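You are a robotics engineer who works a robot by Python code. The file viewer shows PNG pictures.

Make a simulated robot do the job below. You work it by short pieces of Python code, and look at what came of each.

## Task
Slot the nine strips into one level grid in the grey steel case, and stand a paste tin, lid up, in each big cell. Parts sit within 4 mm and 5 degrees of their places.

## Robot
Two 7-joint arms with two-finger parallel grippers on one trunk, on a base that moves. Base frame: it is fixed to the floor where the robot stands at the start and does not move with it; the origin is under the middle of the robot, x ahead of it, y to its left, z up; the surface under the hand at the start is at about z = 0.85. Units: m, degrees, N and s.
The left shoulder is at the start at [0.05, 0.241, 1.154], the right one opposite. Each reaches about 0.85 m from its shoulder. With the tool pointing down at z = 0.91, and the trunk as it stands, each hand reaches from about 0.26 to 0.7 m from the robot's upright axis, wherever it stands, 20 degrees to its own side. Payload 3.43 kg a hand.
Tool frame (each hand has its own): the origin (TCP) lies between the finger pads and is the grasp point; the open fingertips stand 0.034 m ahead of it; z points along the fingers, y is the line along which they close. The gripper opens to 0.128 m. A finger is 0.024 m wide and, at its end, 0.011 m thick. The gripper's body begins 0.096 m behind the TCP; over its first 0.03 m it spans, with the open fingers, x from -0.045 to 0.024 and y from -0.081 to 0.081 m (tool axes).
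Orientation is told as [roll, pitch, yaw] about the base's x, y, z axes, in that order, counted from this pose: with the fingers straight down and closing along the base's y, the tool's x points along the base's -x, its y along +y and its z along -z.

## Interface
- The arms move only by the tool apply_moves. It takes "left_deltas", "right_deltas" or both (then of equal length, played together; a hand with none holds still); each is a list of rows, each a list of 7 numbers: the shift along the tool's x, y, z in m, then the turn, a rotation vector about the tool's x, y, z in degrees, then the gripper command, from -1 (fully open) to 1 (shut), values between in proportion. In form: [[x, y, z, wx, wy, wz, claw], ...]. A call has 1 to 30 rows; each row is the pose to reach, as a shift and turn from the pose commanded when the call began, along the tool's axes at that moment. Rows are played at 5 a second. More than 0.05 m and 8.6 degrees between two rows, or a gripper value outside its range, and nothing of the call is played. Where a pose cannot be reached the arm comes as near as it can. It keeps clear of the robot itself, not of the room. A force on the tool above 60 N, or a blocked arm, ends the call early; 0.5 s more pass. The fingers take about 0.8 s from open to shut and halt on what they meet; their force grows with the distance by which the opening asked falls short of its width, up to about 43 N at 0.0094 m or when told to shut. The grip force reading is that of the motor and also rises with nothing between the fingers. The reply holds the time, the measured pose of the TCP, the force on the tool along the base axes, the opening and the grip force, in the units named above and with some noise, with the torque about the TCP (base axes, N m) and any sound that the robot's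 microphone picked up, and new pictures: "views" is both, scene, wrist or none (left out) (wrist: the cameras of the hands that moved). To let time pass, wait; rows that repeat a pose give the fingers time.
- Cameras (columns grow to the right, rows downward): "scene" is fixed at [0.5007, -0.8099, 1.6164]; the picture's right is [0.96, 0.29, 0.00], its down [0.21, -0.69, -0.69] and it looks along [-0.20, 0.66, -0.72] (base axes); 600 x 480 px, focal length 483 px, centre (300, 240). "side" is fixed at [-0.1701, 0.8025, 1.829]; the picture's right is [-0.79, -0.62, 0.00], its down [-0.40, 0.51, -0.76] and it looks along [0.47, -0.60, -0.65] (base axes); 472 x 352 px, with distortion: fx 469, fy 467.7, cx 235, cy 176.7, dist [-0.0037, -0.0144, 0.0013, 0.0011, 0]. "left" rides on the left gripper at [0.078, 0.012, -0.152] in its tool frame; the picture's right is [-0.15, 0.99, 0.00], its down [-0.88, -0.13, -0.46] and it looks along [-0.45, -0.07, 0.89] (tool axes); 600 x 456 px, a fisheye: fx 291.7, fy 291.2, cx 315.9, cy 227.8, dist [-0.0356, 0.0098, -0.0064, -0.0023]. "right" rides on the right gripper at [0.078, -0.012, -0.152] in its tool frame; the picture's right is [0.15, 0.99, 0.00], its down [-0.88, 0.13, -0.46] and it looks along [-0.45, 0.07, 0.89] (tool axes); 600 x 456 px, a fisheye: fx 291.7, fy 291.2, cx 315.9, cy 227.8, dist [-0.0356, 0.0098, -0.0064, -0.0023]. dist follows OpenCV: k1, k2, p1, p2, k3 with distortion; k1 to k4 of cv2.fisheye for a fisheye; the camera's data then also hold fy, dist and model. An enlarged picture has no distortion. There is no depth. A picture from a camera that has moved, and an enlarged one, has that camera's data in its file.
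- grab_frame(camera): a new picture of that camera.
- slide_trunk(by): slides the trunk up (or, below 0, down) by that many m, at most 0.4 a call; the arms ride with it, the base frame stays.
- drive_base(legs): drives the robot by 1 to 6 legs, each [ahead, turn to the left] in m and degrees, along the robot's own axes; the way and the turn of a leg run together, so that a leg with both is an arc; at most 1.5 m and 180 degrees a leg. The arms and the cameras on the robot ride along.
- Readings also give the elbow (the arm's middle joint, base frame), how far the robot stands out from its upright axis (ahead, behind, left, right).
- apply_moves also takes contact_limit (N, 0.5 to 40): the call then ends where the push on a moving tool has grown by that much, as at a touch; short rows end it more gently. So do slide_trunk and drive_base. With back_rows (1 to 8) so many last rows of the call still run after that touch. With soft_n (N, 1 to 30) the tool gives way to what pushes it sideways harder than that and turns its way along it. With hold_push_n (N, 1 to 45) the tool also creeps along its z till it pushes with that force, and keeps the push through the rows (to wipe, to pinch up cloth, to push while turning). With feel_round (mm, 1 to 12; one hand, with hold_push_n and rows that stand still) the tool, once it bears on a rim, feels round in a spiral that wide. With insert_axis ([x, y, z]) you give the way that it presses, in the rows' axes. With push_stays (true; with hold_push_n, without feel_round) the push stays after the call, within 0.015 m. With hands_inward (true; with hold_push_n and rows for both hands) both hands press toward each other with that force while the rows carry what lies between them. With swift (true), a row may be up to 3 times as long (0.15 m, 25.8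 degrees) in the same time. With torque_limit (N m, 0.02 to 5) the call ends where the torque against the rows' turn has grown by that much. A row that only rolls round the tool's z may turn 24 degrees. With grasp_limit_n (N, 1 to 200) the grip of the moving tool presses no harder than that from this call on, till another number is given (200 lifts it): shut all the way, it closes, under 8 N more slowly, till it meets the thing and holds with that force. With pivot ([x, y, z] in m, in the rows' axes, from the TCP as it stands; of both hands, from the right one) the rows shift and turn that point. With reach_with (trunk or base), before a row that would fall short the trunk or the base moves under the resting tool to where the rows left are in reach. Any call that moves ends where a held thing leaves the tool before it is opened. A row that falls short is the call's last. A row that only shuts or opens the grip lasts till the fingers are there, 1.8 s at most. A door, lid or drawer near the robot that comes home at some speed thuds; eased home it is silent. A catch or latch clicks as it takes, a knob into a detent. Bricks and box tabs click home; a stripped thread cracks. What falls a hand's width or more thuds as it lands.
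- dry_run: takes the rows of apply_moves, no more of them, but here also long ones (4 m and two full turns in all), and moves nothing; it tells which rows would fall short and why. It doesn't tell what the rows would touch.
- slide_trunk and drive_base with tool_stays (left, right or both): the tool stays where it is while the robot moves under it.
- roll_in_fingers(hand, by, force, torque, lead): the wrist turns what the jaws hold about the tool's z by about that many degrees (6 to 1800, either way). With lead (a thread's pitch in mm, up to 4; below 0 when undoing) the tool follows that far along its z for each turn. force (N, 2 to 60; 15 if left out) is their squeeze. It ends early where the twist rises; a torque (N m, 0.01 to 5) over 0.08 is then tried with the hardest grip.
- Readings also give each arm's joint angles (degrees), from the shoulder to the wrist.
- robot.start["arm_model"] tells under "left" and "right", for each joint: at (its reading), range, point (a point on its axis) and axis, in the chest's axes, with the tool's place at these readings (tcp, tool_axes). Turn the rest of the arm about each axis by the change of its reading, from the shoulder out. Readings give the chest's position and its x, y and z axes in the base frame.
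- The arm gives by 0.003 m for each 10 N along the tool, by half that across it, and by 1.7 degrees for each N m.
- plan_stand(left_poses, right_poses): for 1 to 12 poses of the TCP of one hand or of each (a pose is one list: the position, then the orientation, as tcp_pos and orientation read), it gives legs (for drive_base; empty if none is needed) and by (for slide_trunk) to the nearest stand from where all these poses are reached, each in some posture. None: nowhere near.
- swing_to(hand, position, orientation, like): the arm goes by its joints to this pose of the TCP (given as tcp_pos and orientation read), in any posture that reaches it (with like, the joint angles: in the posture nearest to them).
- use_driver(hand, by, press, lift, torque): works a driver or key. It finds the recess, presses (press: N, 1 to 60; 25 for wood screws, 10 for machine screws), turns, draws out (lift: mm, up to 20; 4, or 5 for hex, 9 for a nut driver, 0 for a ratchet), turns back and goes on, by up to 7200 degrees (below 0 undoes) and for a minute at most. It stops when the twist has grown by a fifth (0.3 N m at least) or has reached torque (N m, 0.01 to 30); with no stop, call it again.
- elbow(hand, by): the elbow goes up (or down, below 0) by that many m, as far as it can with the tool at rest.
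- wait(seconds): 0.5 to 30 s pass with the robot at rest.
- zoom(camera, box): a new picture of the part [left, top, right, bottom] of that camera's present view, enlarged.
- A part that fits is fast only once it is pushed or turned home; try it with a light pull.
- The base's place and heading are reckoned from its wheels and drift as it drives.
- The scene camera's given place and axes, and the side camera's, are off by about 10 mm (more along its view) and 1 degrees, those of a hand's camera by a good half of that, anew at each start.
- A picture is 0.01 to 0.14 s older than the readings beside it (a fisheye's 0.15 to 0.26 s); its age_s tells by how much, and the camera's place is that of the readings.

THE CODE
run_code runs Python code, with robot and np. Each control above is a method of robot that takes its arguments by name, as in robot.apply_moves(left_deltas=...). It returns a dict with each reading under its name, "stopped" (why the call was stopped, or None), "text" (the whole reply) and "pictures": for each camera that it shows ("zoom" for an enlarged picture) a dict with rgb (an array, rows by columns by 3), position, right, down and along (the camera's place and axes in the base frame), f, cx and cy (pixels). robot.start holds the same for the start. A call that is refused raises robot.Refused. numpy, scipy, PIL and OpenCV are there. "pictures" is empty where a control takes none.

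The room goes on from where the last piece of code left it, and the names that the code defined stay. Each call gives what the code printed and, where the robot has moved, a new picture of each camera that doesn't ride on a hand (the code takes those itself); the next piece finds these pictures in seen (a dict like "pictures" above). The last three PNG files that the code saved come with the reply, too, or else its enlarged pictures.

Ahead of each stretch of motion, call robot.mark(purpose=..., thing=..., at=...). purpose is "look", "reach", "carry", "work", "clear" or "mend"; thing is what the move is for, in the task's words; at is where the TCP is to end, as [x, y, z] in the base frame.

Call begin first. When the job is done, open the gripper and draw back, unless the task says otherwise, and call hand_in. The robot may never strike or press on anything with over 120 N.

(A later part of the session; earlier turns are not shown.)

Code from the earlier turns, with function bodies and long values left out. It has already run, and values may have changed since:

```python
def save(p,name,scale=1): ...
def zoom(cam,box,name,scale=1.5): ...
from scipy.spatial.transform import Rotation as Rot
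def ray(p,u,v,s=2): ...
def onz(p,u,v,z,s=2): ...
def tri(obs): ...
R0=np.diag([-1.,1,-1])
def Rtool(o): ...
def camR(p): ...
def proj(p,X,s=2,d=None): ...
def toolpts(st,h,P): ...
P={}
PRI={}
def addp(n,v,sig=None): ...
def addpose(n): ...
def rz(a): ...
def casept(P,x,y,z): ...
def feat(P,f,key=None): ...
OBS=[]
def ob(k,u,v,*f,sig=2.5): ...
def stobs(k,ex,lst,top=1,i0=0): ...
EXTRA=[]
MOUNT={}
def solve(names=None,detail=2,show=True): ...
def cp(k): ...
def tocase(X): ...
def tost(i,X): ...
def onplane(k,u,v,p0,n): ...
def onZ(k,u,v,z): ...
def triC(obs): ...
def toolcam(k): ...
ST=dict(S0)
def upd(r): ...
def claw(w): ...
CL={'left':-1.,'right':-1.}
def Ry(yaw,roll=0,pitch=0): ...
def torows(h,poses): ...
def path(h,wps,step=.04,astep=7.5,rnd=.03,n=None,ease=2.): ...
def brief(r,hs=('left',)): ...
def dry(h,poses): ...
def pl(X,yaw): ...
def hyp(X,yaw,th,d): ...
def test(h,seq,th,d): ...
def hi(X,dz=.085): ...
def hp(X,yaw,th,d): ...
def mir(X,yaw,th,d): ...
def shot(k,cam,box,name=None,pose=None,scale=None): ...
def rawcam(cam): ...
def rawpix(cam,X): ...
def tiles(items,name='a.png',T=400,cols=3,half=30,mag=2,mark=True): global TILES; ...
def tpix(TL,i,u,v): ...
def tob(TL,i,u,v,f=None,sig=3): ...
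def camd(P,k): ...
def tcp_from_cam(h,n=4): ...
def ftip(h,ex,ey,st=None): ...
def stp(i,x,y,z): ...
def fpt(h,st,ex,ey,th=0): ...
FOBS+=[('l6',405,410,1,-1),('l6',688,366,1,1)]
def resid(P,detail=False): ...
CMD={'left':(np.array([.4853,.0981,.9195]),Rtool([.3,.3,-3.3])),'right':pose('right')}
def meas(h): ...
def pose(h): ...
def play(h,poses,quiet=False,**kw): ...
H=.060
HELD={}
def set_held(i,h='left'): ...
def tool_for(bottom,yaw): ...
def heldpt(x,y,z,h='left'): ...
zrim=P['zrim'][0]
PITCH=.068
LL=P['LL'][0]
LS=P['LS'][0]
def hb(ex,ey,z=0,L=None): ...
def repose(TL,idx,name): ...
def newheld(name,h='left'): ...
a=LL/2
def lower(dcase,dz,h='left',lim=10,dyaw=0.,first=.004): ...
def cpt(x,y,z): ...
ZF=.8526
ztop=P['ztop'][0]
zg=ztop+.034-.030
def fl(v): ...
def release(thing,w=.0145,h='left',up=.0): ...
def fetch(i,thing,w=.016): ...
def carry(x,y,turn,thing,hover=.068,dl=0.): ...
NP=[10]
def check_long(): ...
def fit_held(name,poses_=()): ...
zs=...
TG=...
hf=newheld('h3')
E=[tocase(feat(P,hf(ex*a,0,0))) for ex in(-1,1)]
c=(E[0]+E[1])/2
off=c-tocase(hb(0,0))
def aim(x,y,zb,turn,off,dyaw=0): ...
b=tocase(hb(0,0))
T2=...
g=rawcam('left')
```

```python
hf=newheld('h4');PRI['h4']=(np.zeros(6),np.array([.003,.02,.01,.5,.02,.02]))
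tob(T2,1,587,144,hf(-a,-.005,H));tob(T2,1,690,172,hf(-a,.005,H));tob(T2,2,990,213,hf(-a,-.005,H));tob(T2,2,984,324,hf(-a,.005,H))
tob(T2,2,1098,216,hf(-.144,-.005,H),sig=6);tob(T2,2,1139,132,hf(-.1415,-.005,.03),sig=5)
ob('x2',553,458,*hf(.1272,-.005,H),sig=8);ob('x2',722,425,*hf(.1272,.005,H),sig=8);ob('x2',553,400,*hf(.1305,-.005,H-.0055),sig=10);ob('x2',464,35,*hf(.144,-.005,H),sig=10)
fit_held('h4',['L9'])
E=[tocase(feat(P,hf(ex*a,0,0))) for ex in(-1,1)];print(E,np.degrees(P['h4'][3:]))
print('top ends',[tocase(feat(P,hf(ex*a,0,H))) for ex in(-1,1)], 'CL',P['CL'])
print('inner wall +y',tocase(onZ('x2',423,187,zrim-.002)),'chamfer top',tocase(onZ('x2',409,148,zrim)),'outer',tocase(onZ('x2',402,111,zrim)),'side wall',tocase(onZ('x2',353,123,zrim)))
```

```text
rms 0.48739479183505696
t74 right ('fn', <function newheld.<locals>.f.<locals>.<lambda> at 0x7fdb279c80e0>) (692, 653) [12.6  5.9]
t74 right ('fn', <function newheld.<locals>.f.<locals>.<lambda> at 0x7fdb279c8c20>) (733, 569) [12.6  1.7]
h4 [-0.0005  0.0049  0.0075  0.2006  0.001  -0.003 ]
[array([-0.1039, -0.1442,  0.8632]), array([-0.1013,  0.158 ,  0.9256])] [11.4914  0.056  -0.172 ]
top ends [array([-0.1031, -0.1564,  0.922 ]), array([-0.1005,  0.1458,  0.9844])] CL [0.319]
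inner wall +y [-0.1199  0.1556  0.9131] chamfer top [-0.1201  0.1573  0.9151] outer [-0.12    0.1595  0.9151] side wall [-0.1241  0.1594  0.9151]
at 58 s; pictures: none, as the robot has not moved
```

```python
p,R=meas('left')
c=feat(P,hf(0,0,0));ex=(feat(P,hf(1,0,0))-c);ey=feat(P,hf(0,1,0))-c;ez=c-feat(P,hf(0,0,1));Rs=np.array([ex,ey,ez]).T
t=R.T@(c-p);rv=Rot.from_matrix(R.T@Rs).as_rotvec();print(t,np.degrees(rv));t[1]=0;rv[0]=0;rv[2]=0
HELD.update(t=t,R=Rot.from_rotvec(rv).as_matrix())
print([tocase(hb(e_,0)) for e_ in(-1,1)])
def tilted(th,zp,x=-1.5*PITCH):
    th=np.radians(th);yp=max(.1543,-.1547+LL*np.cos(th)+(zrim-zp+LL*np.sin(th))*np.tan(th))
    cc=np.array([x,yp-a*np.cos(th),zp-a*np.sin(th)]);Rs=rz(P['case'][2])@Rot.from_rotvec([th,0,0]).as_matrix()@Ry(-90)
    Rt=Rs@HELD['R'].T;return casept(P,*cc)-Rt@HELD['t'],Rt,1.
poses=[tilted(th,zp) for th,zp in[(10.8,.926),(9,.926),(6.5,.9255),(4,.9245),(1.5,.923),(0,.921),(0,.921)]]
for q in poses: print(q[0])
print(p)
dry('left',poses)
robot.mark(purpose='mend',thing='fourth long strip',at=fl(poses[-1][0]))
r=play('left',poses,grasp_limit_n=200,contact_limit=10)
print([tocase(hb(e_,0)) for e_ in(-1,1)])
r=upd(robot.wait(seconds=.5));brief(r)
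print([tocase(hb(e_,0)) for e_ in(-1,1)])
NP[0]+=1;ps='R%d'%NP[0];pl_='L%d'%NP[0]
TG=tiles([('right',ps,hb(-1,-1),[hb(-1,1)]),('scene',None,hb(-1,-1),[hb(-1,1)]),('scene',None,hb(-1,-1,H),[hb(-1,1,H)]),('right',ps,('case',-1,-1,1)),('left',pl_,heldpt(.1272,-.005,H),[heldpt(.1272,.005,H)]),('left',pl_,heldpt(.0592,-.005,H),[heldpt(.0592,.005,H)])],half=35)
shot('x3','left',[220,0,340,110],'c.png',pose=pl_)
```

```text
[ 0.0045 -0.0008  0.0579] [ 0.7567 11.3667  0.1553]
[array([-0.1025, -0.1442,  0.8632]), array([-0.1011,  0.158 ,  0.9256])]
[ 0.3441 -0.0768  0.955 ]
[ 0.3441 -0.0772  0.9599]
[ 0.3441 -0.0768  0.9661]
[ 0.3442 -0.0753  0.9717]
[ 0.3443 -0.0731  0.9768]
[ 0.3444 -0.0716  0.9786]
[ 0.3444 -0.0716  0.9786]
[ 0.3444 -0.0766  0.9523]
every row is in reach
left t 59.8 [0.3445, -0.0722, 0.9796] [0.0, -11.6, -93.2] F [0.2, -0.4, 1.0] M [0.02, -0.03, -0.03] w 0.0093 g 42.6 J [97.6, 21.3, -84.8, 125.6, 95.7, -81.8, 24.0]
  > left joints allow a turn about the tool's z of: [190.0, -150.0]
   err mm [ 0.1 -0.6  1. ] deg [-0.23  0.01  0.06]
[array([-0.1017, -0.155 ,  0.9226]), array([-0.102 ,  0.1535,  0.9214])]
left t 60.3 [0.3445, -0.072, 0.9794] [0.0, -11.6, -93.2] F [-0.2, 0.8, -0.6] M [0.02, -0.03, 0.01] w 0.0093 g 42.9 J [97.6, 21.2, -84.8, 125.6, 95.7, -81.8, 24.0]
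[array([-0.1017, -0.1548,  0.9224]), array([-0.102 ,  0.1537,  0.9212])]
at 60 s; pictures: scene, side, a.png, c.png
```

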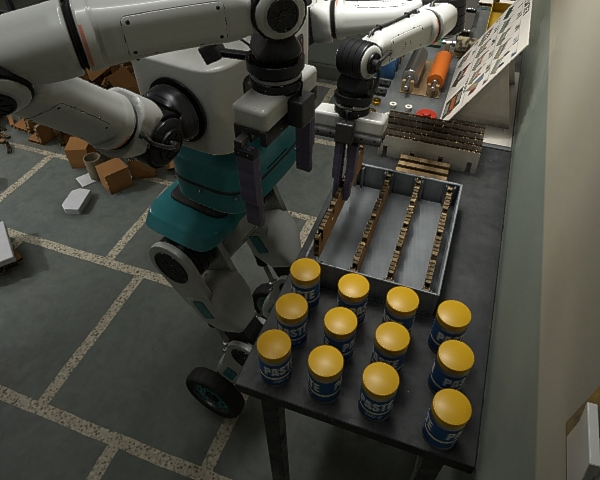

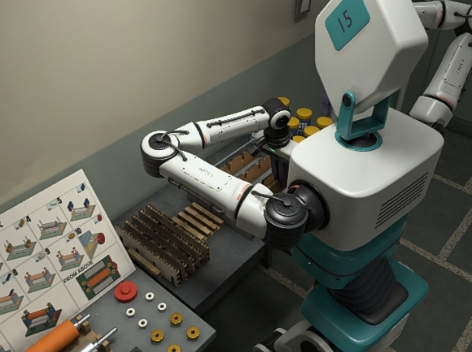

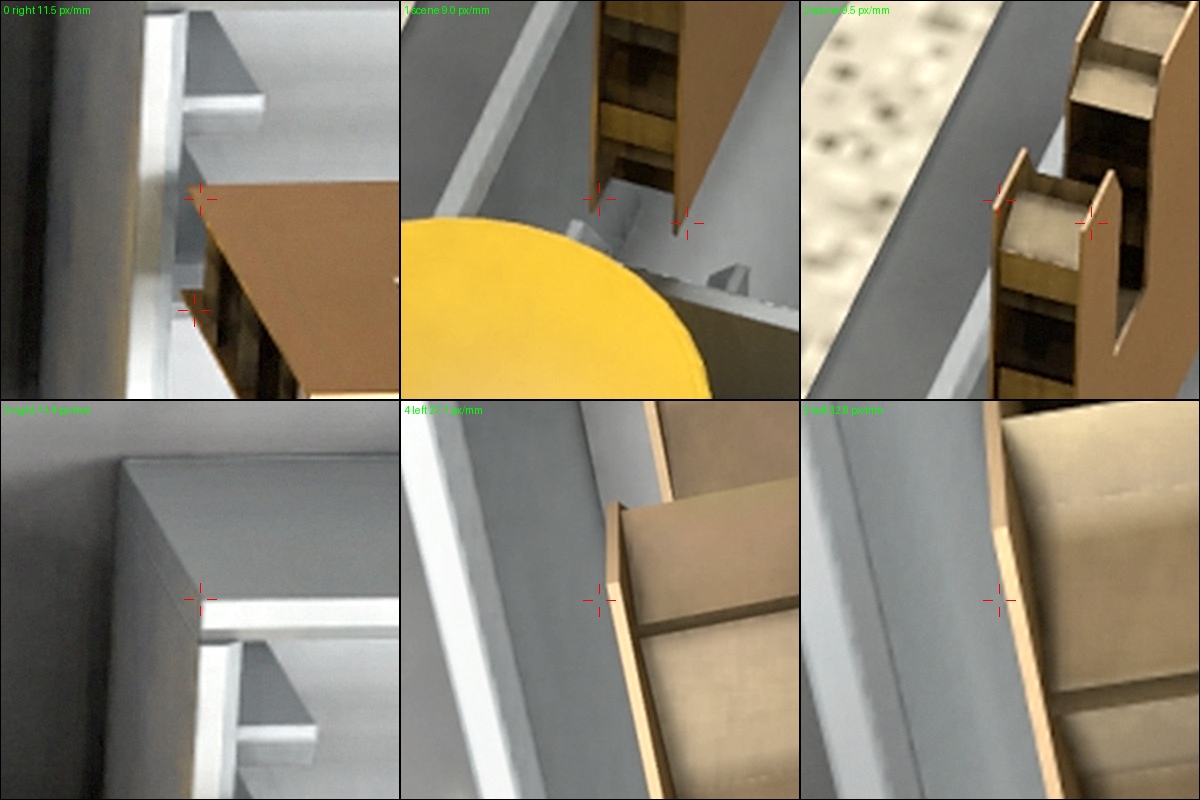

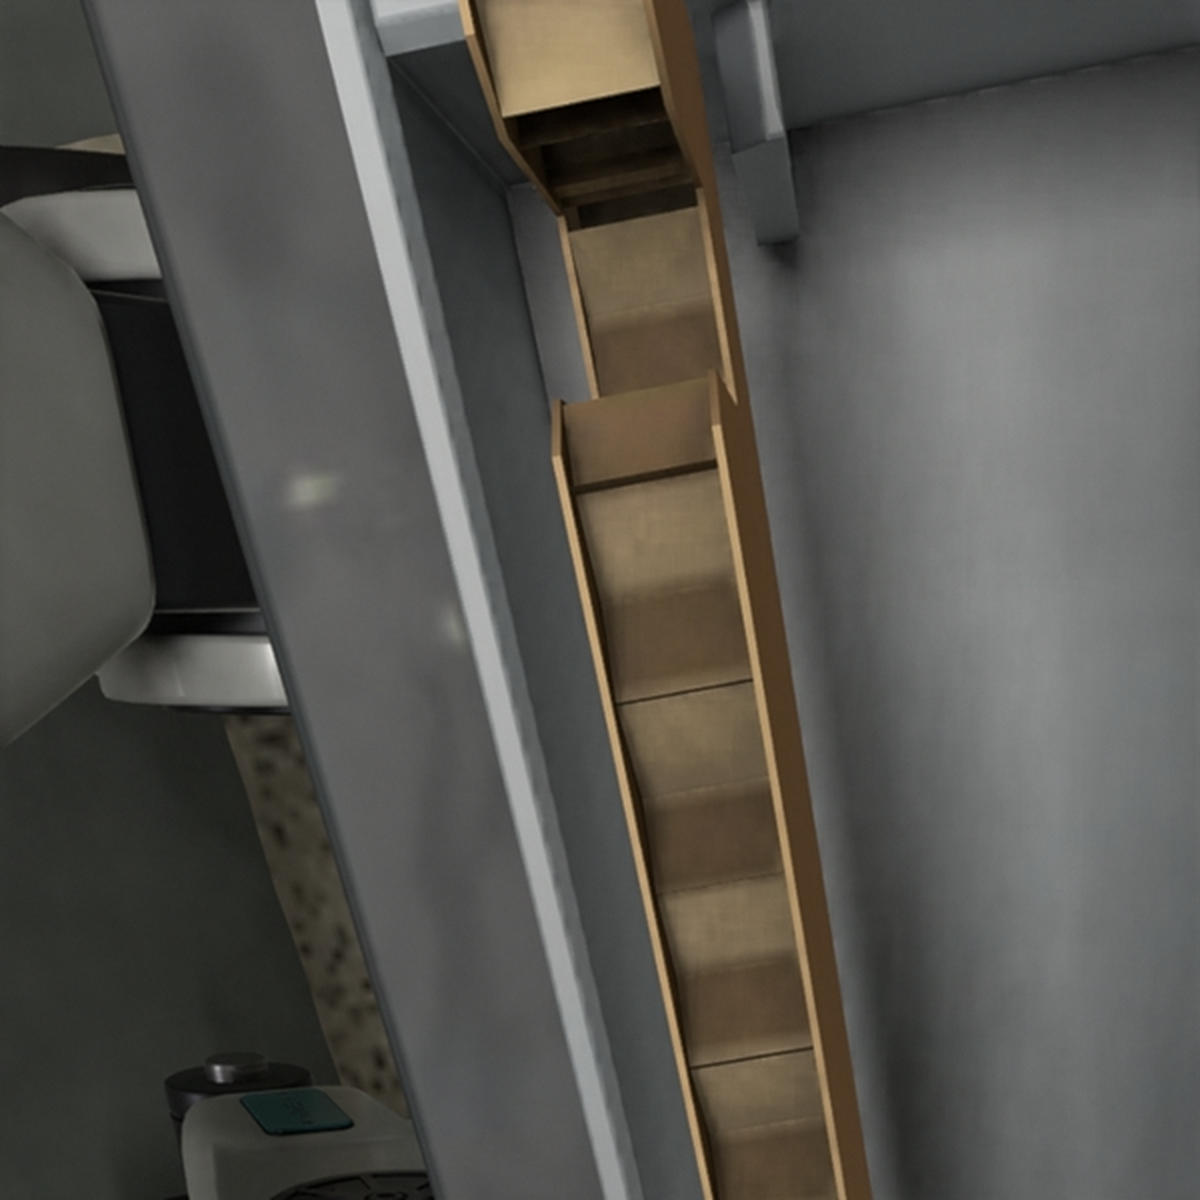

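```python
hf=newheld('h5');PRI['h5']=(np.zeros(6),np.array([.002,.002,.002,.02,.02,.02]))
tob(TG,0,186,186,hf(-a,-.005,0));tob(TG,0,179,292,hf(-a,.005,0));tob(TG,1,589,214,hf(-a,-.005,0));tob(TG,1,677,237,hf(-a,.005,0))
tob(TG,2,992,208,hf(-a,-.005,H));tob(TG,2,1087,231,hf(-a,.005,H));tob(TG,3,202,599)
tob(TG,4,607,584,hf(.1275,-.005,H),sig=8);tob(TG,5,993,530,hf(.0597,-.005,H),sig=10)
ob('x3',553,458,*hf(.1275,-.005,H),sig=8);ob('x3',722,425,*hf(.1275,.005,H),sig=8);ob('x3',464,35,*hf(.144,-.005,H),sig=10)
fit_held('h5',[ps,pl_])
E=[tocase(feat(P,hf(ex*a,0,0))) for ex in(-1,1)];print(E,np.degrees(P['h5'][3:]))
print('guide foot',tocase(onZ('x3',757,243,ZF)),tocase(onZ('x3',800,238,ZF)),'corner foot',tocase(onZ('x3',510,185,ZF)),'inner rim',tocase(onZ('x3',387,57,zrim-.002)))
print('-y guide',tocase(onZ(*tpix(TG,0,264,95),.911)),tocase(onZ(*tpix(TG,0,262,111),.911)),tocase(onZ(*tpix(TG,0,183,96),.911)))
```

```text
rms 0.49480882965482315
t74 right ('fn', <function newheld.<locals>.f.<locals>.<lambda> at 0x7fdb279c80e0>) (692, 653) [12.6  5.9]
t74 right ('fn', <function newheld.<locals>.f.<locals>.<lambda> at 0x7fdb279c8c20>) (733, 569) [12.6  1.7]
h5 [-0.0006 -0.0009 -0.0031 -0.011   0.0047 -0.0019]
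[array([-0.1026, -0.1557,  0.9211]), array([-0.1023,  0.1528,  0.9163])] [-0.6311  0.271  -0.1095]
guide foot [-0.0964  0.1472  0.8526] [-0.0919  0.1469  0.8526] corner foot [-0.1207  0.1551  0.8526] inner rim [-0.121   0.1551  0.9131]
-y guide [-0.1128 -0.1477  0.911 ] [-0.1114 -0.1478  0.911 ] [-0.1129 -0.155   0.911 ]
at 60 s; pictures: none, as the robot has not moved
```

```python
def held_from_fit(hf):
    p,R=meas('left');c=feat(P,hf(0,0,0));Rs=np.array([feat(P,hf(1,0,0))-c,feat(P,hf(0,1,0))-c,c-feat(P,hf(0,0,1))]).T
    HELD.update(t=R.T@(c-p),R=R.T@Rs);print('held',HELD['t'],Rot.from_matrix(HELD['R']).as_rotvec(degrees=True))
held_from_fit(hf);o0=np.zeros(3);GX=-.1024
robot.mark(purpose='carry',thing='fourth long strip',at=fl(aim(GX,0,ZF,-90,o0)[0]))
r=play('left',[aim(GX,0,z,-90,o0) for z in (.919,.9165,.913,.909,.904,.899)],contact_limit=2.5)
print([tocase(hb(e_,0)) for e_ in(-1,1)])
NP[0]+=1;ps='R%d'%NP[0];pl_='L%d'%NP[0]
TG=tiles([('right',ps,hb(-1,-1,H),[hb(-1,1,H)]),('scene',None,hb(-1,-1,H),[hb(-1,1,H)]),('left',pl_,heldpt(.1275,-.005,H),[heldpt(.1275,.005,H)])],half=35)
```

```text
held [ 0.0042 -0.0006  0.0611] [ 0.2457 10.7215  0.0848]
left t 62.0 [0.3444, -0.0715, 0.9603] [0.4, -10.7, -93.4] F [0.3, 0.1, -0.4] M [-0.01, 0.02, 0.05] w 0.0093 g 43.5 J [95.9, 20.7, -87.2, 126.1, 92.6, -81.0, 24.7]
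  > left joints allow a turn about the tool's z of: [190.0, -150.0]
   err mm [ 0.1 -0.   0.5] deg [ 0.01 -0.16 -0.17]
[array([-0.1026, -0.1543,  0.8994]), array([-0.1017,  0.1543,  0.8995])]
at 62 s; pictures: scene, side, a.png
```

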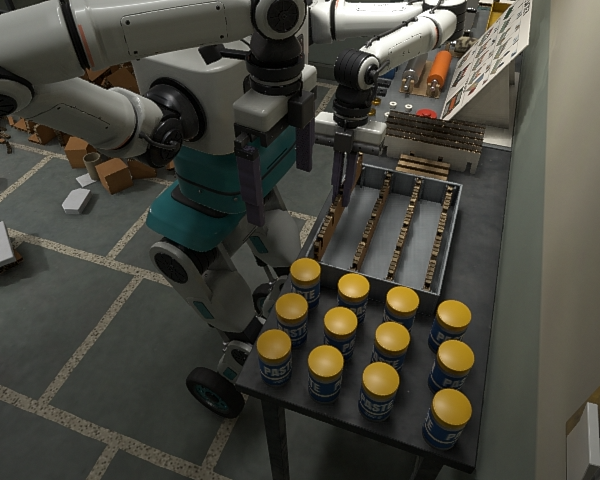

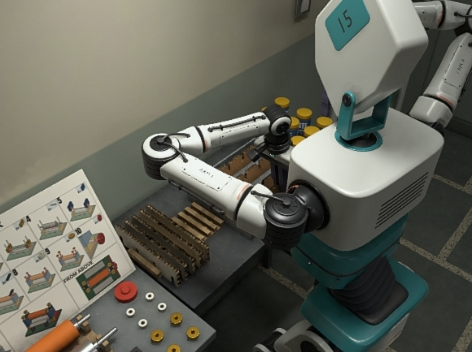

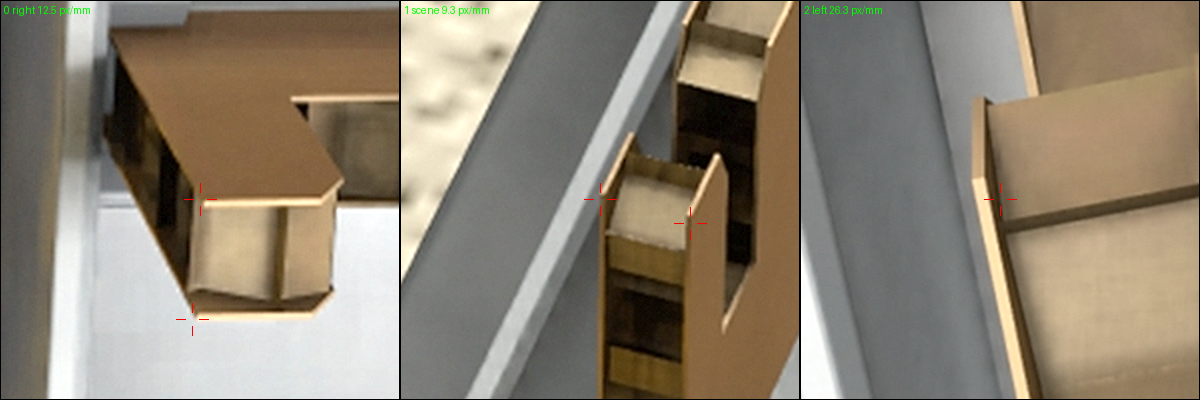

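```python
r=play('left',[aim(GX,0,z,-90,o0) for z in np.linspace(.888,ZF-.002,4)],contact_limit=8)
print([tocase(hb(e_,0)) for e_ in(-1,1)])
NP[0]+=1;ps='R%d'%NP[0];pl_='L%d'%NP[0]
TG=tiles([('right',ps,cpt(GX-.005,-a,zs),[cpt(GX+.005,-a,zs)]),('scene',None,cpt(GX-.005,-a,zs),[cpt(GX+.005,-a,zs)]),('left',pl_,cpt(GX-.005,.1275,zs),[cpt(GX+.005,.1275,zs)])],half=35)
```

```text
left t 64.3 [0.3451, -0.0726, 0.915] [0.4, -10.5, -93.1] F [-0.7, 0.9, 6.3] M [0.41, 0.01, 0.05] w 0.0093 g 42.3 J [92.7, 20.3, -93.3, 126.3, 85.9, -77.3, 25.5]
  > left joints allow a turn about the tool's z of: [190.0, -150.0]
   err mm [ 0.8 -1.1  3.6] deg [ 0.21 -0.17  0.13]
[array([-0.101 , -0.1551,  0.8536]), array([-0.1017,  0.1534,  0.8548])]
at 64 s; pictures: scene, side, a.png
```

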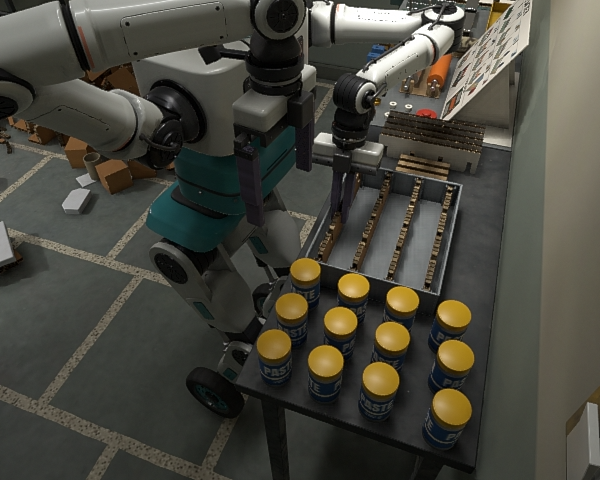

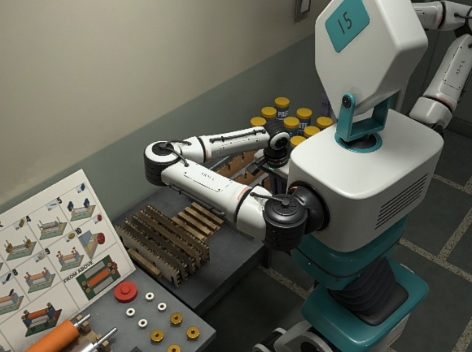

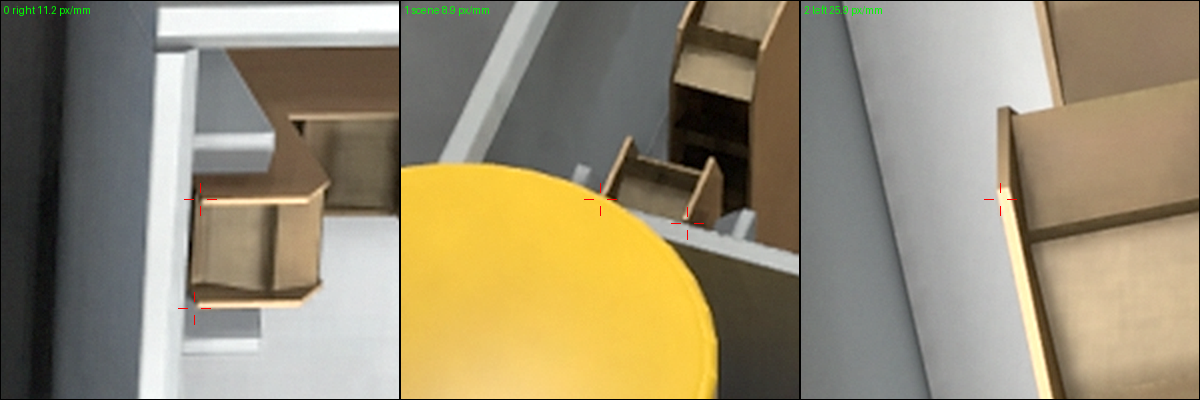

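```python
def fetch(i,thing,w=.016):
    s=P['st%d'%i];g=np.array([s[0],s[1],zg]);Rg=Ry(np.degrees(s[2]));p,R=pose('left');zc=ztop+.034+.025
    g=g+[0.,-.0007,0]
    robot.mark(purpose='reach',thing=thing,at=fl(g))
    poses=path('left',[([p[0],p[1],max(zc,p[2])],None,None),([g[0],g[1],zc],Rg,claw(w)),([g[0],g[1],ztop+.034+.005],None,None)],rnd=.014,step=.04)
    r=play('left',poses,quiet=True)
    if r['stopped']: return r
    r=play('left',[(g+[0,0,z],Rg,claw(w)) for z in(.024,.012,0)],contact_limit=8,quiet=True)
    if r['stopped']: return r
    r=play('left',[(g,Rg,1.)]*2,grasp_limit_n=200)
    set_held(i);return r
r=release('fourth long strip');brief(r)
r=fetch(4,'first short strip')
b_=LS/2
T2=tiles([('scene',None,cpt(GX-.005,sg*a,zs),[cpt(GX+.005,sg*a,zs)]) for sg in(1,)]+[('left','L20',hb(1,-1,H,LS),[hb(1,1,H,LS)]),('left','L20',('st',5,-1,-1,1),[('st',5,-1,1,1)]),('scene',None,hb(1,-1,H,LS),[hb(1,1,H,LS)]),('scene',None,hb(-1,-1,H,LS),[hb(-1,1,H,LS)]),('left','L20',('case',-1,1,1))],half=35)
shot('x4','scene',[290,150,490,310],'b.png')
```

```text
left t 65.2 [0.3431, -0.0733, 0.915] [0.3, -10.5, -93.2] F [-0.5, 0.1, -0.2] M [0.0, 0.02, 0.03] w 0.0144 g 0.1 J [92.8, 20.3, -93.1, 126.3, 86.0, -77.4, 25.5]
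  > left joints allow a turn about the tool's z of: [190.0, -150.0]
left t 71.9 [0.4917, 0.203, 0.9202] [0.0, 0.1, -3.3] F [1.1, 0.5, -0.5] M [0.0, -0.02, 0.02] w 0.009 g 42.6 J [93.7, 68.6, -94.1, 121.6, 90.7, -88.7, 61.7]
  > left joints allow a turn about the tool's z of: [230.0, -110.0]
   err mm [-0.6 -1.6  1.5] deg [ 0.01  0.1  -0.04]
held [-0.0006  0.      0.0656] [ 0.  -0.1  0. ]
at 72 s; pictures: scene, side, a.png, b.png
```

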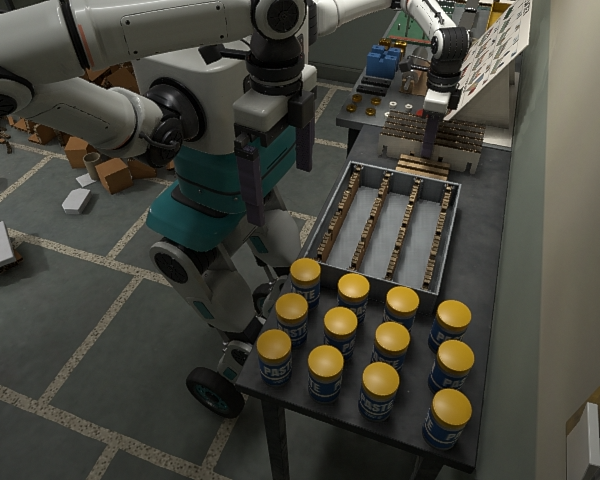

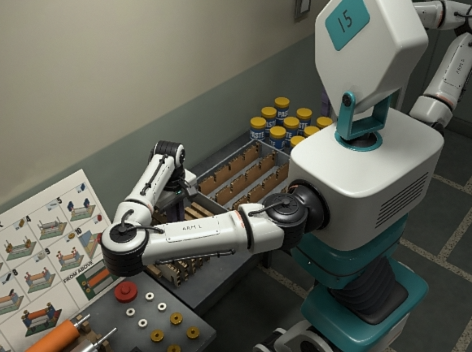

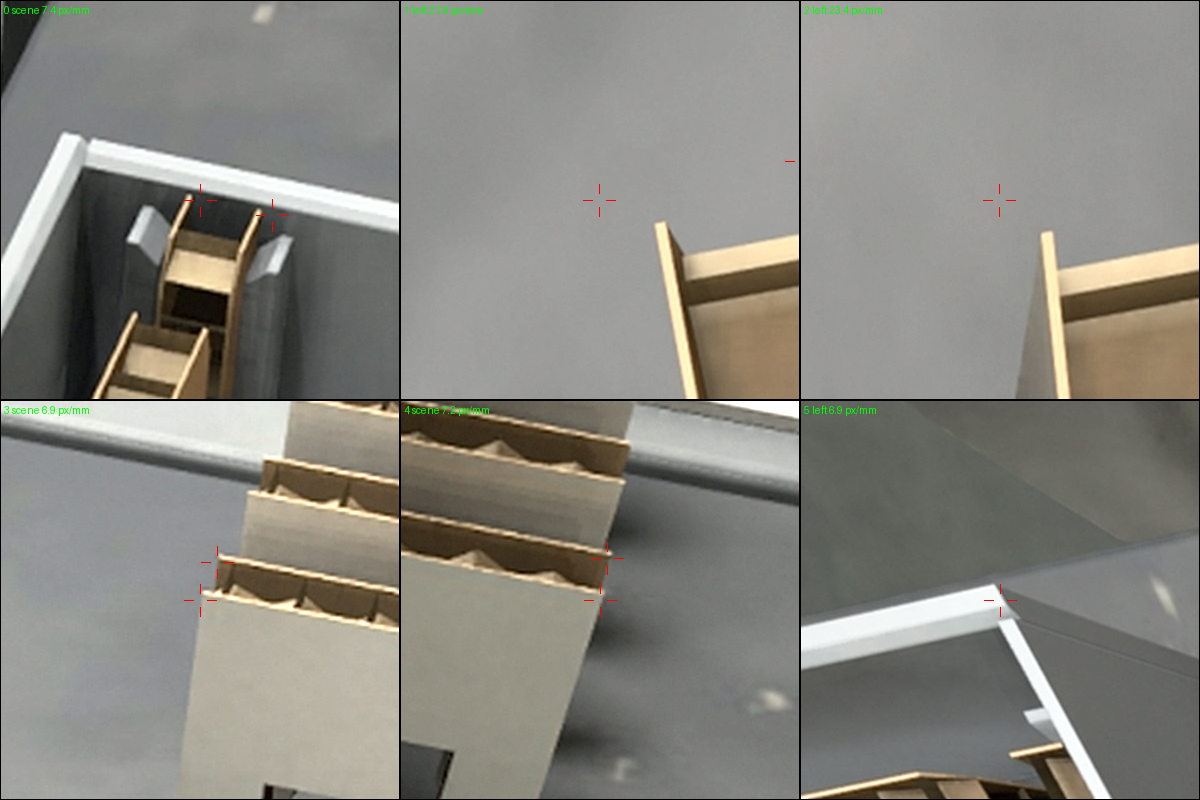

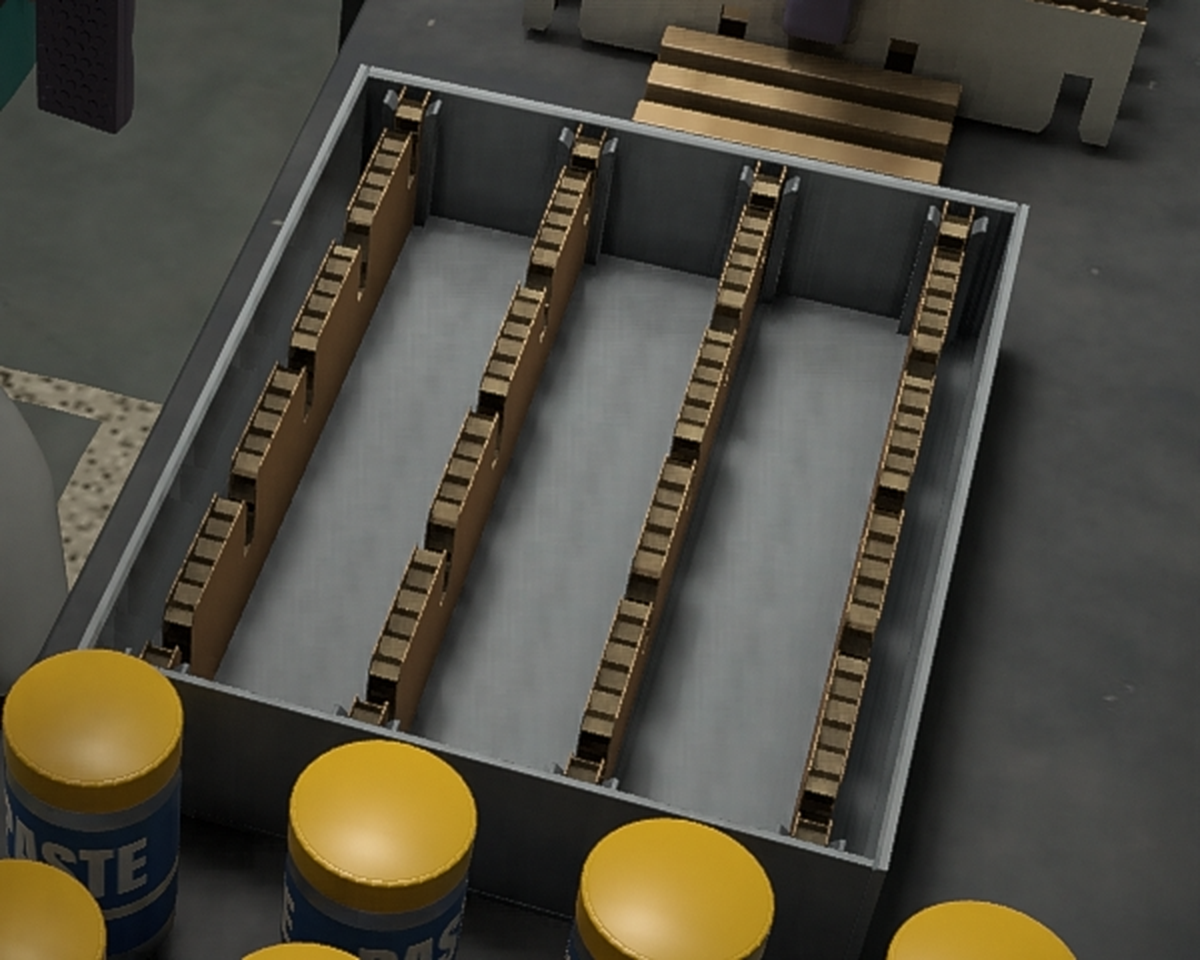

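```python
print(r['text'])
g=rawcam('left');save(g,'b.png',2);print(g['age_s'],tcp_from_cam('left',1))
T2=tiles([('left','L20',ftip('left',1,-1),[ftip('left',1,1)]),('left','L20',heldpt(.04,-.005,H),[heldpt(.04,.005,H)]),('left','L20',('st',8,1,1,1)),('scene',None,('case',-1,1,1)),('scene',None,('case',1,1,1)),('scene',None,('case',1,-1,1)),('right','R20',('case',-1,-1,1)),('right','R20',('case',1,-1,1)),('right','R20',('case',-1,1,1))],half=45)
```

```text
time: 71.9
left_tcp_pos: [0.4917, 0.203, 0.9202]
left_orientation: [0.0, 0.1, -3.3]
left_force: [1.1, 0.5, -0.5]
left_mean force: [0.01, 0.42, 0.11]
left_wrist_torque: [0.0, -0.02, 0.02]
left_gripper_width: 0.009
left_grip_force: 42.6
left_joint angles: [93.7, 68.6, -94.1, 121.6, 90.7, -88.7, 61.7]
left_elbow: [0.3471, 0.4653, 1.1617]
right_tcp_pos: [0.2963, -0.2933, 1.1524]
right_orientation: [-0.1, -0.1, -11.9]
right_force: [0.2, 0.1, -0.6]
right_mean force: [-0.43, -0.03, 0.08]
right_wrist_torque: [-0.03, -0.02, 0.01]
right_gripper_width: 0.1281
right_grip_force: 0.0
right_joint angles: [-7.7, 133.1, 43.9, 120.7, -38.1, 90.1, -128.7]
right_elbow: [0.0572, -0.4738, 1.3713]
left joints allow a turn about the tool's z of: [230.0, -110.0]
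trunk travel left (down, up): [-0.326, 0.075]
robot x, y, heading: [0.0541, -0.0046, -12.2]
stands out: [0.426, 0.28, 0.585, 0.53]
chest position: [0.0602, -0.0061, 1.1546]
chest axes: [[0.9779, -0.2089, 0.0], [0.2089, 0.9779, 0.0], [0.0, 0.0, 1.0]]
0.172 (array([[0.4926, 0.2055, 0.9195]]), array([[ 0.0677, -0.0993, -3.3793]]))
at 72 s; pictures: b.png, a.png
```

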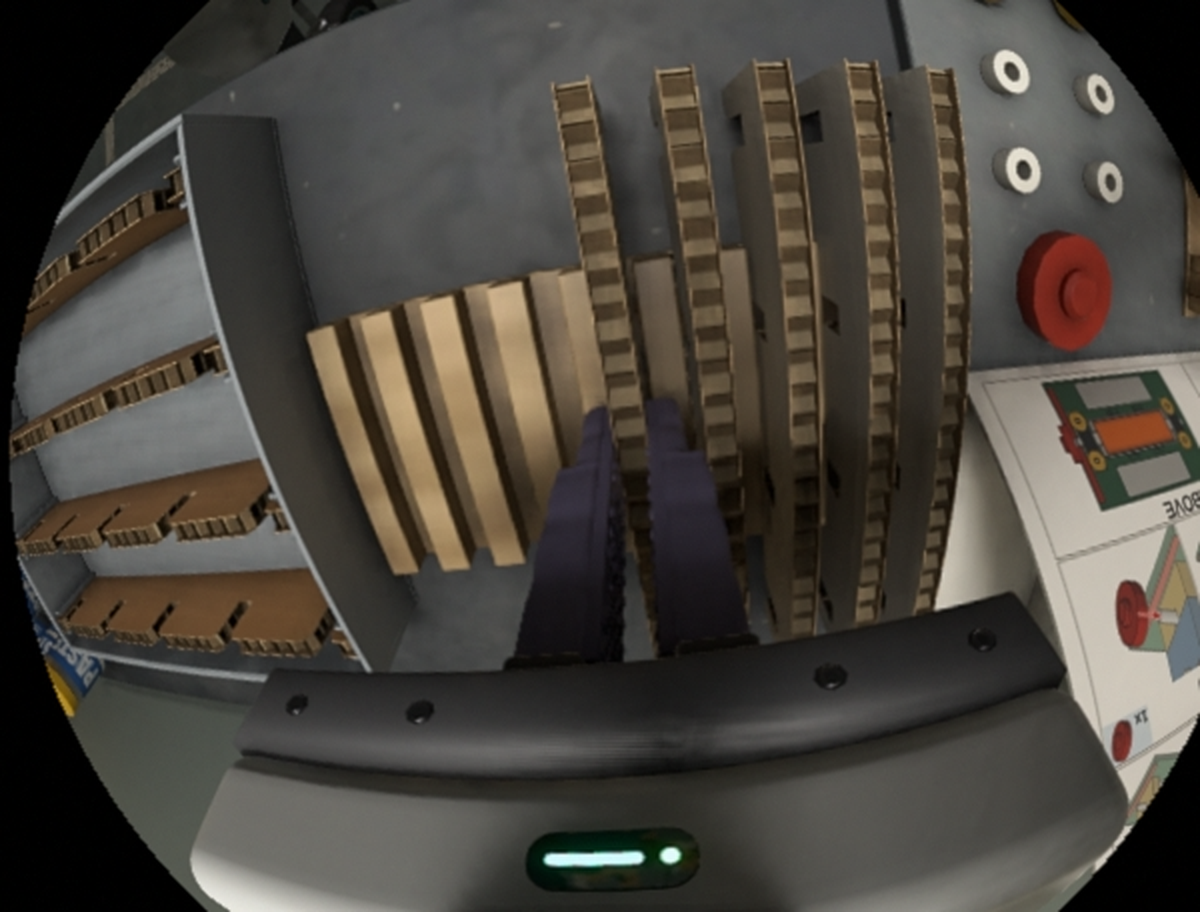

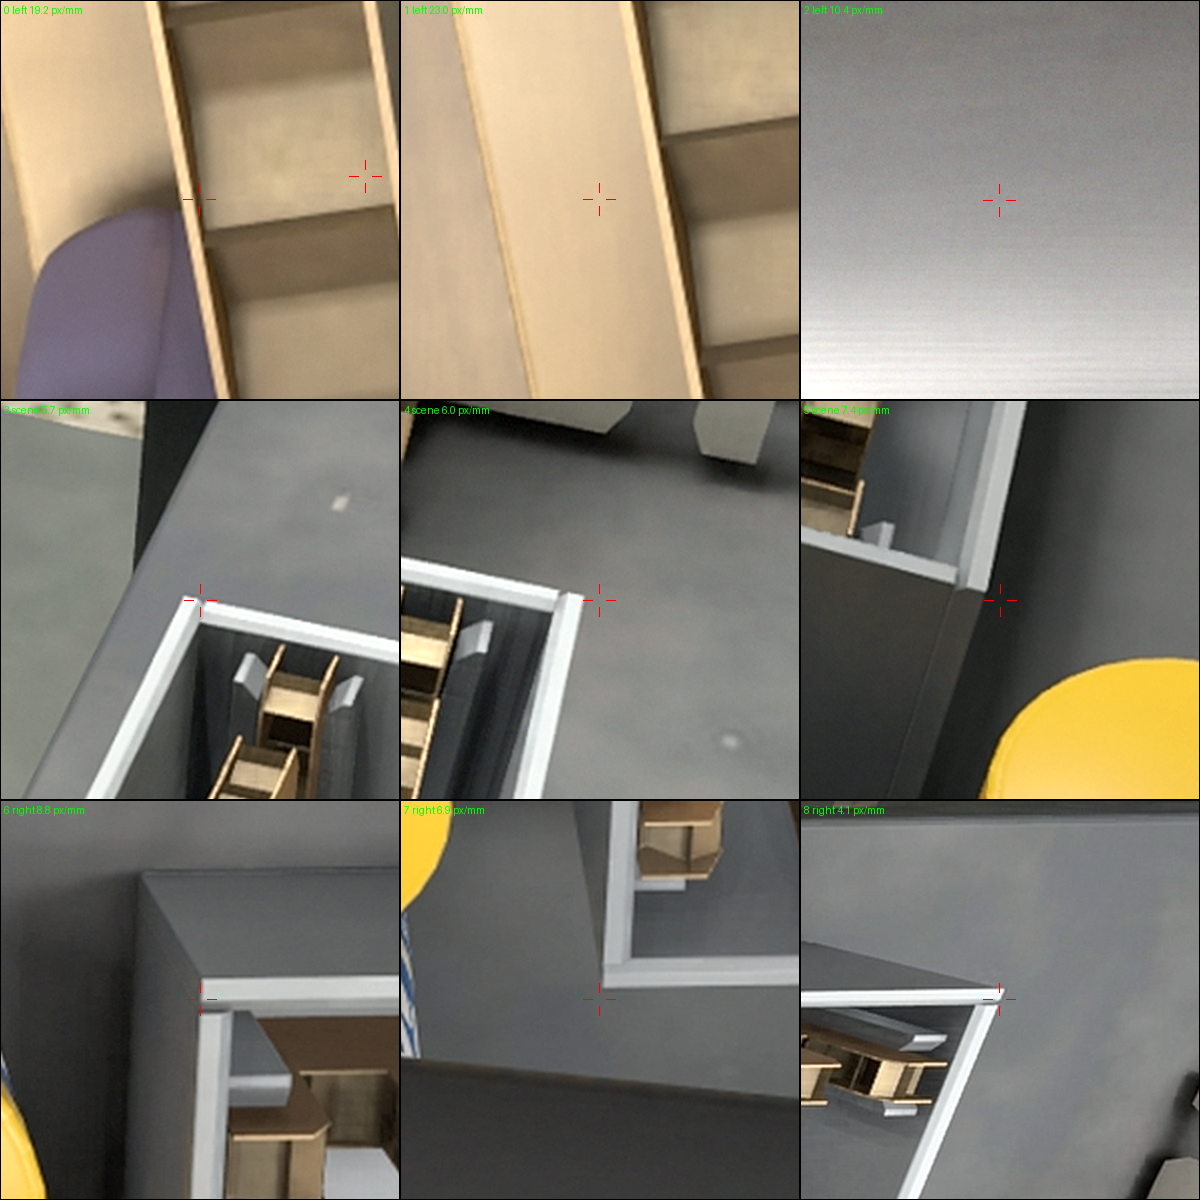

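```python
OLD=list(OBS);OBS.clear();FOLD=list(FOBS);FOBS.clear();EXTRA.clear();PRI0=dict(PRI)
for n in list(PRI):
    if not n.startswith('pose'): PRI.pop(n)
tob(T2,3,184,595);tob(T2,4,584,596);tob(T2,5,988,591);tob(T2,6,201,978);tob(T2,7,603,988);tob(T2,8,1005,987)
old=P['case'].copy();solve(['case','pose_R20'],detail=1.5);print(P['case']-old,P['pose_R20'])
def meas_cam(h='left'):
    p=rawcam(h);Rt=camR(p)@camR(MOUNT[h]).T;ST[h+'_tcp_pos']=list(p['position']-Rt@MOUNT[h]['position']);ST[h+'_orientation']=list(Rot.from_matrix(Rt@R0.T).as_euler('xyz',degrees=True));return meas(h)
meas_cam();set_held(4)
def carry(x,y,turn,thing,hover=.068):
    cy_=np.degrees(P['case'][2])
    pf,Rf=tool_for(casept(P,x,y,ZF),cy_+turn)
    robot.mark(purpose='carry',thing=thing,at=fl(pf))
    p,R=pose('left');zz=p[2]+.083
    poses=path('left',[([p[0],p[1],zz],None,None),([pf[0],pf[1],zz],Rf,None),(pf+[0,0,hover],None,None)],rnd=.014,step=.038)
    t=robot.dry_run(left_deltas=torows('left',poses))['text']
    if 'every row' not in t: print(t);return None
    return play('left',poses+[poses[-1]]*2)
def check_short():
    NP[0]+=1;ps='R%d'%NP[0];pl_='L%d'%NP[0];meas_cam();y=tocase(hb(0,0))[1];hw=P['CW'][0]/2
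    print('kin',[tocase(hb(e_,0,0,LS)) for e_ in(1,-1)])
    return tiles([('scene',None,hb(1,-1,0,LS),[cpt(-hw,y,zrim)]),('scene',None,hb(-1,-1,0,LS),[cpt(hw,y,zrim)]),('scene',None,hb(-1,-1,H,LS),[hb(-1,1,H,LS)]),
      ('right',ps,hb(1,-1,0,LS),[hb(1,1,0,LS)]),('right',ps,hb(1,-1,H,LS),[hb(1,1,H,LS)]),('left',pl_,hb(1,-1,H,LS),[hb(1,1,H,LS)])],half=40),ps,pl_
r=carry(0,-2*PITCH,0,'first short strip')
TG,ps,pl_=check_short()
save(rawcam('left'),'b.png',2)
```

```text
rms 0.3670214438266138
case [ 0.4435 -0.0839 -0.0547] +- [0.0002 0.0003 0.0011]
[-0.0023  0.0005  0.0023] [ 0.0001  0.0001  0.0001 -0.0004  0.0002  0.    ]
held [0.0004 0.     0.0649] [0.     0.0994 0.    ]
left t 75.6 [0.435, -0.2221, 0.9855] [0.0, -0.5, -2.7] F [-0.4, 0.6, -0.5] M [0.01, 0.01, 0.04] w 0.009 g 42.9 J [101.7, -11.4, -91.4, 69.5, 101.6, -90.7, 90.0]
  > left joints allow a turn about the tool's z of: [260.0, -80.0]
   err mm [-1.3 -2.4 -0. ] deg [-0.02 -0.4   0.43]
kin [array([-0.1187, -0.1368,  0.9198]), array([ 0.1217, -0.1359,  0.9214])]
at 76 s; pictures: scene, side, a.png, b.png
```

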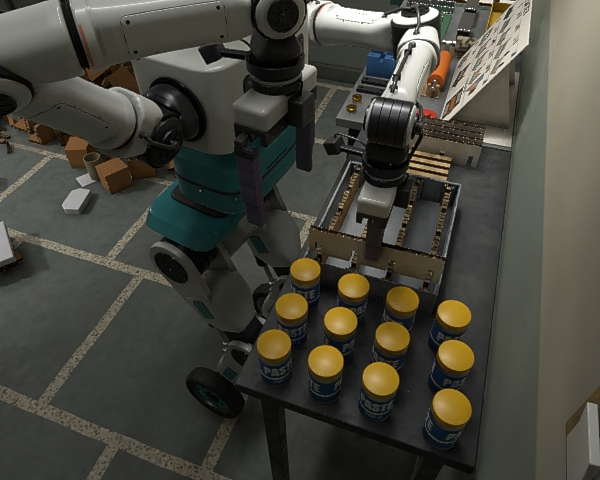

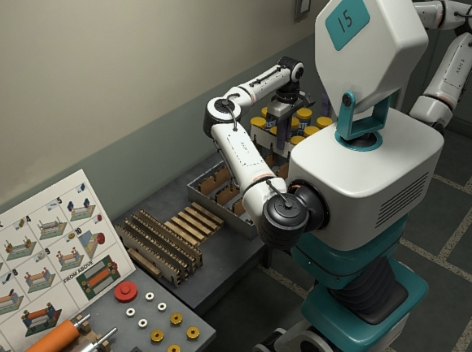

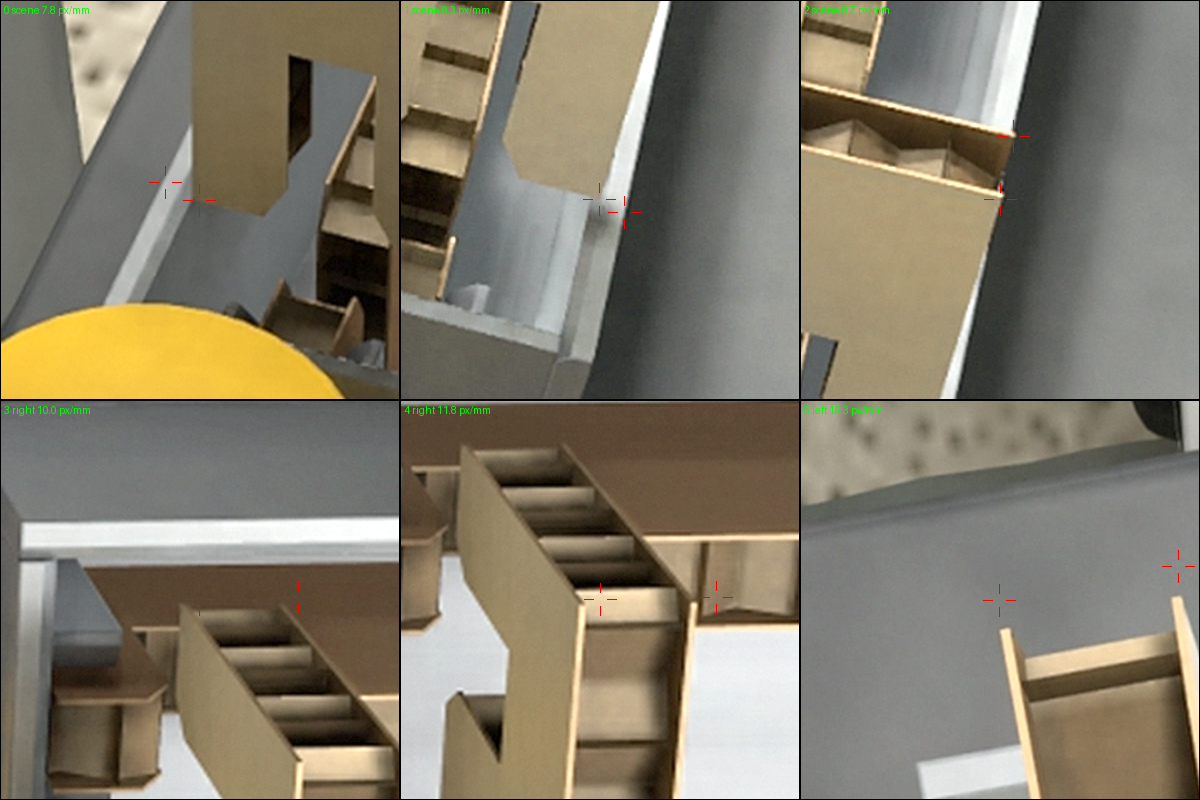

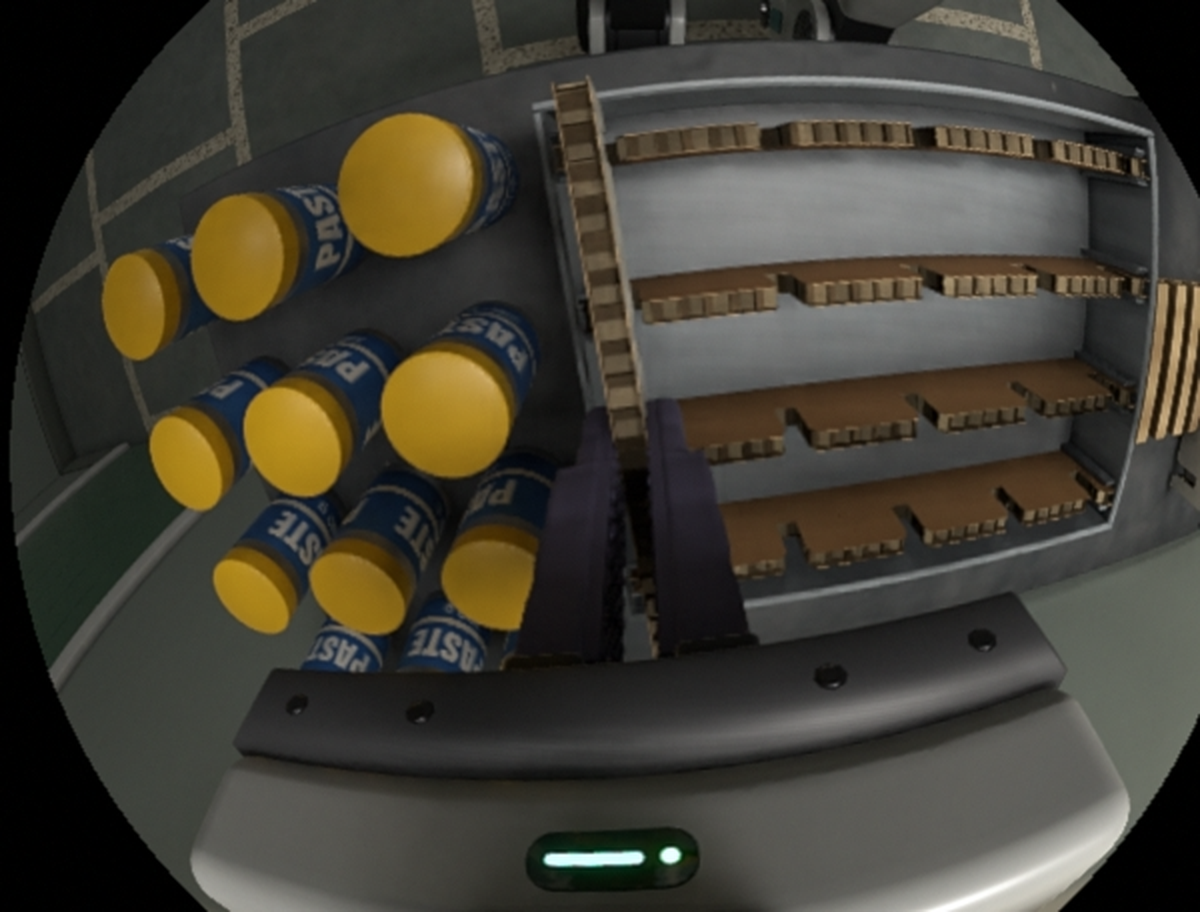

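```python
for i in range(4):
    r=upd(robot.wait(seconds=.5));p,R=meas('left');print(r['time'],((p-CMD['left'][0])*1000).round(1),r['left_orientation'],r['chest position'],r['left_joint angles'],r['right_tcp_pos'])
TG,ps,pl_=check_short()
```

```text
76.1 [-1.2 -2.3 -0. ] [0.0, -0.5, -2.7] [0.0602, -0.0061, 1.1548] [101.7, -11.3, -91.4, 69.5, 101.6, -90.7, 90.0] [0.2963, -0.2934, 1.1524]
76.6 [-1.1 -2.2  0.1] [0.0, -0.5, -2.7] [0.0602, -0.0061, 1.1548] [101.7, -11.3, -91.4, 69.5, 101.6, -90.7, 90.0] [0.2963, -0.2933, 1.1523]
77.1 [-1.1 -2.2  0.1] [0.0, -0.5, -2.7] [0.0602, -0.0061, 1.1548] [101.7, -11.3, -91.4, 69.5, 101.6, -90.7, 90.0] [0.2963, -0.2933, 1.1523]
77.7 [-1.1 -2.2  0.1] [0.0, -0.5, -2.7] [0.0602, -0.0061, 1.1548] [101.7, -11.3, -91.4, 69.5, 101.6, -90.7, 90.0] [0.2963, -0.2933, 1.1523]
kin [array([-0.1185, -0.1366,  0.92  ]), array([ 0.1218, -0.1356,  0.9215])]
at 78 s; pictures: scene, side, a.png
```

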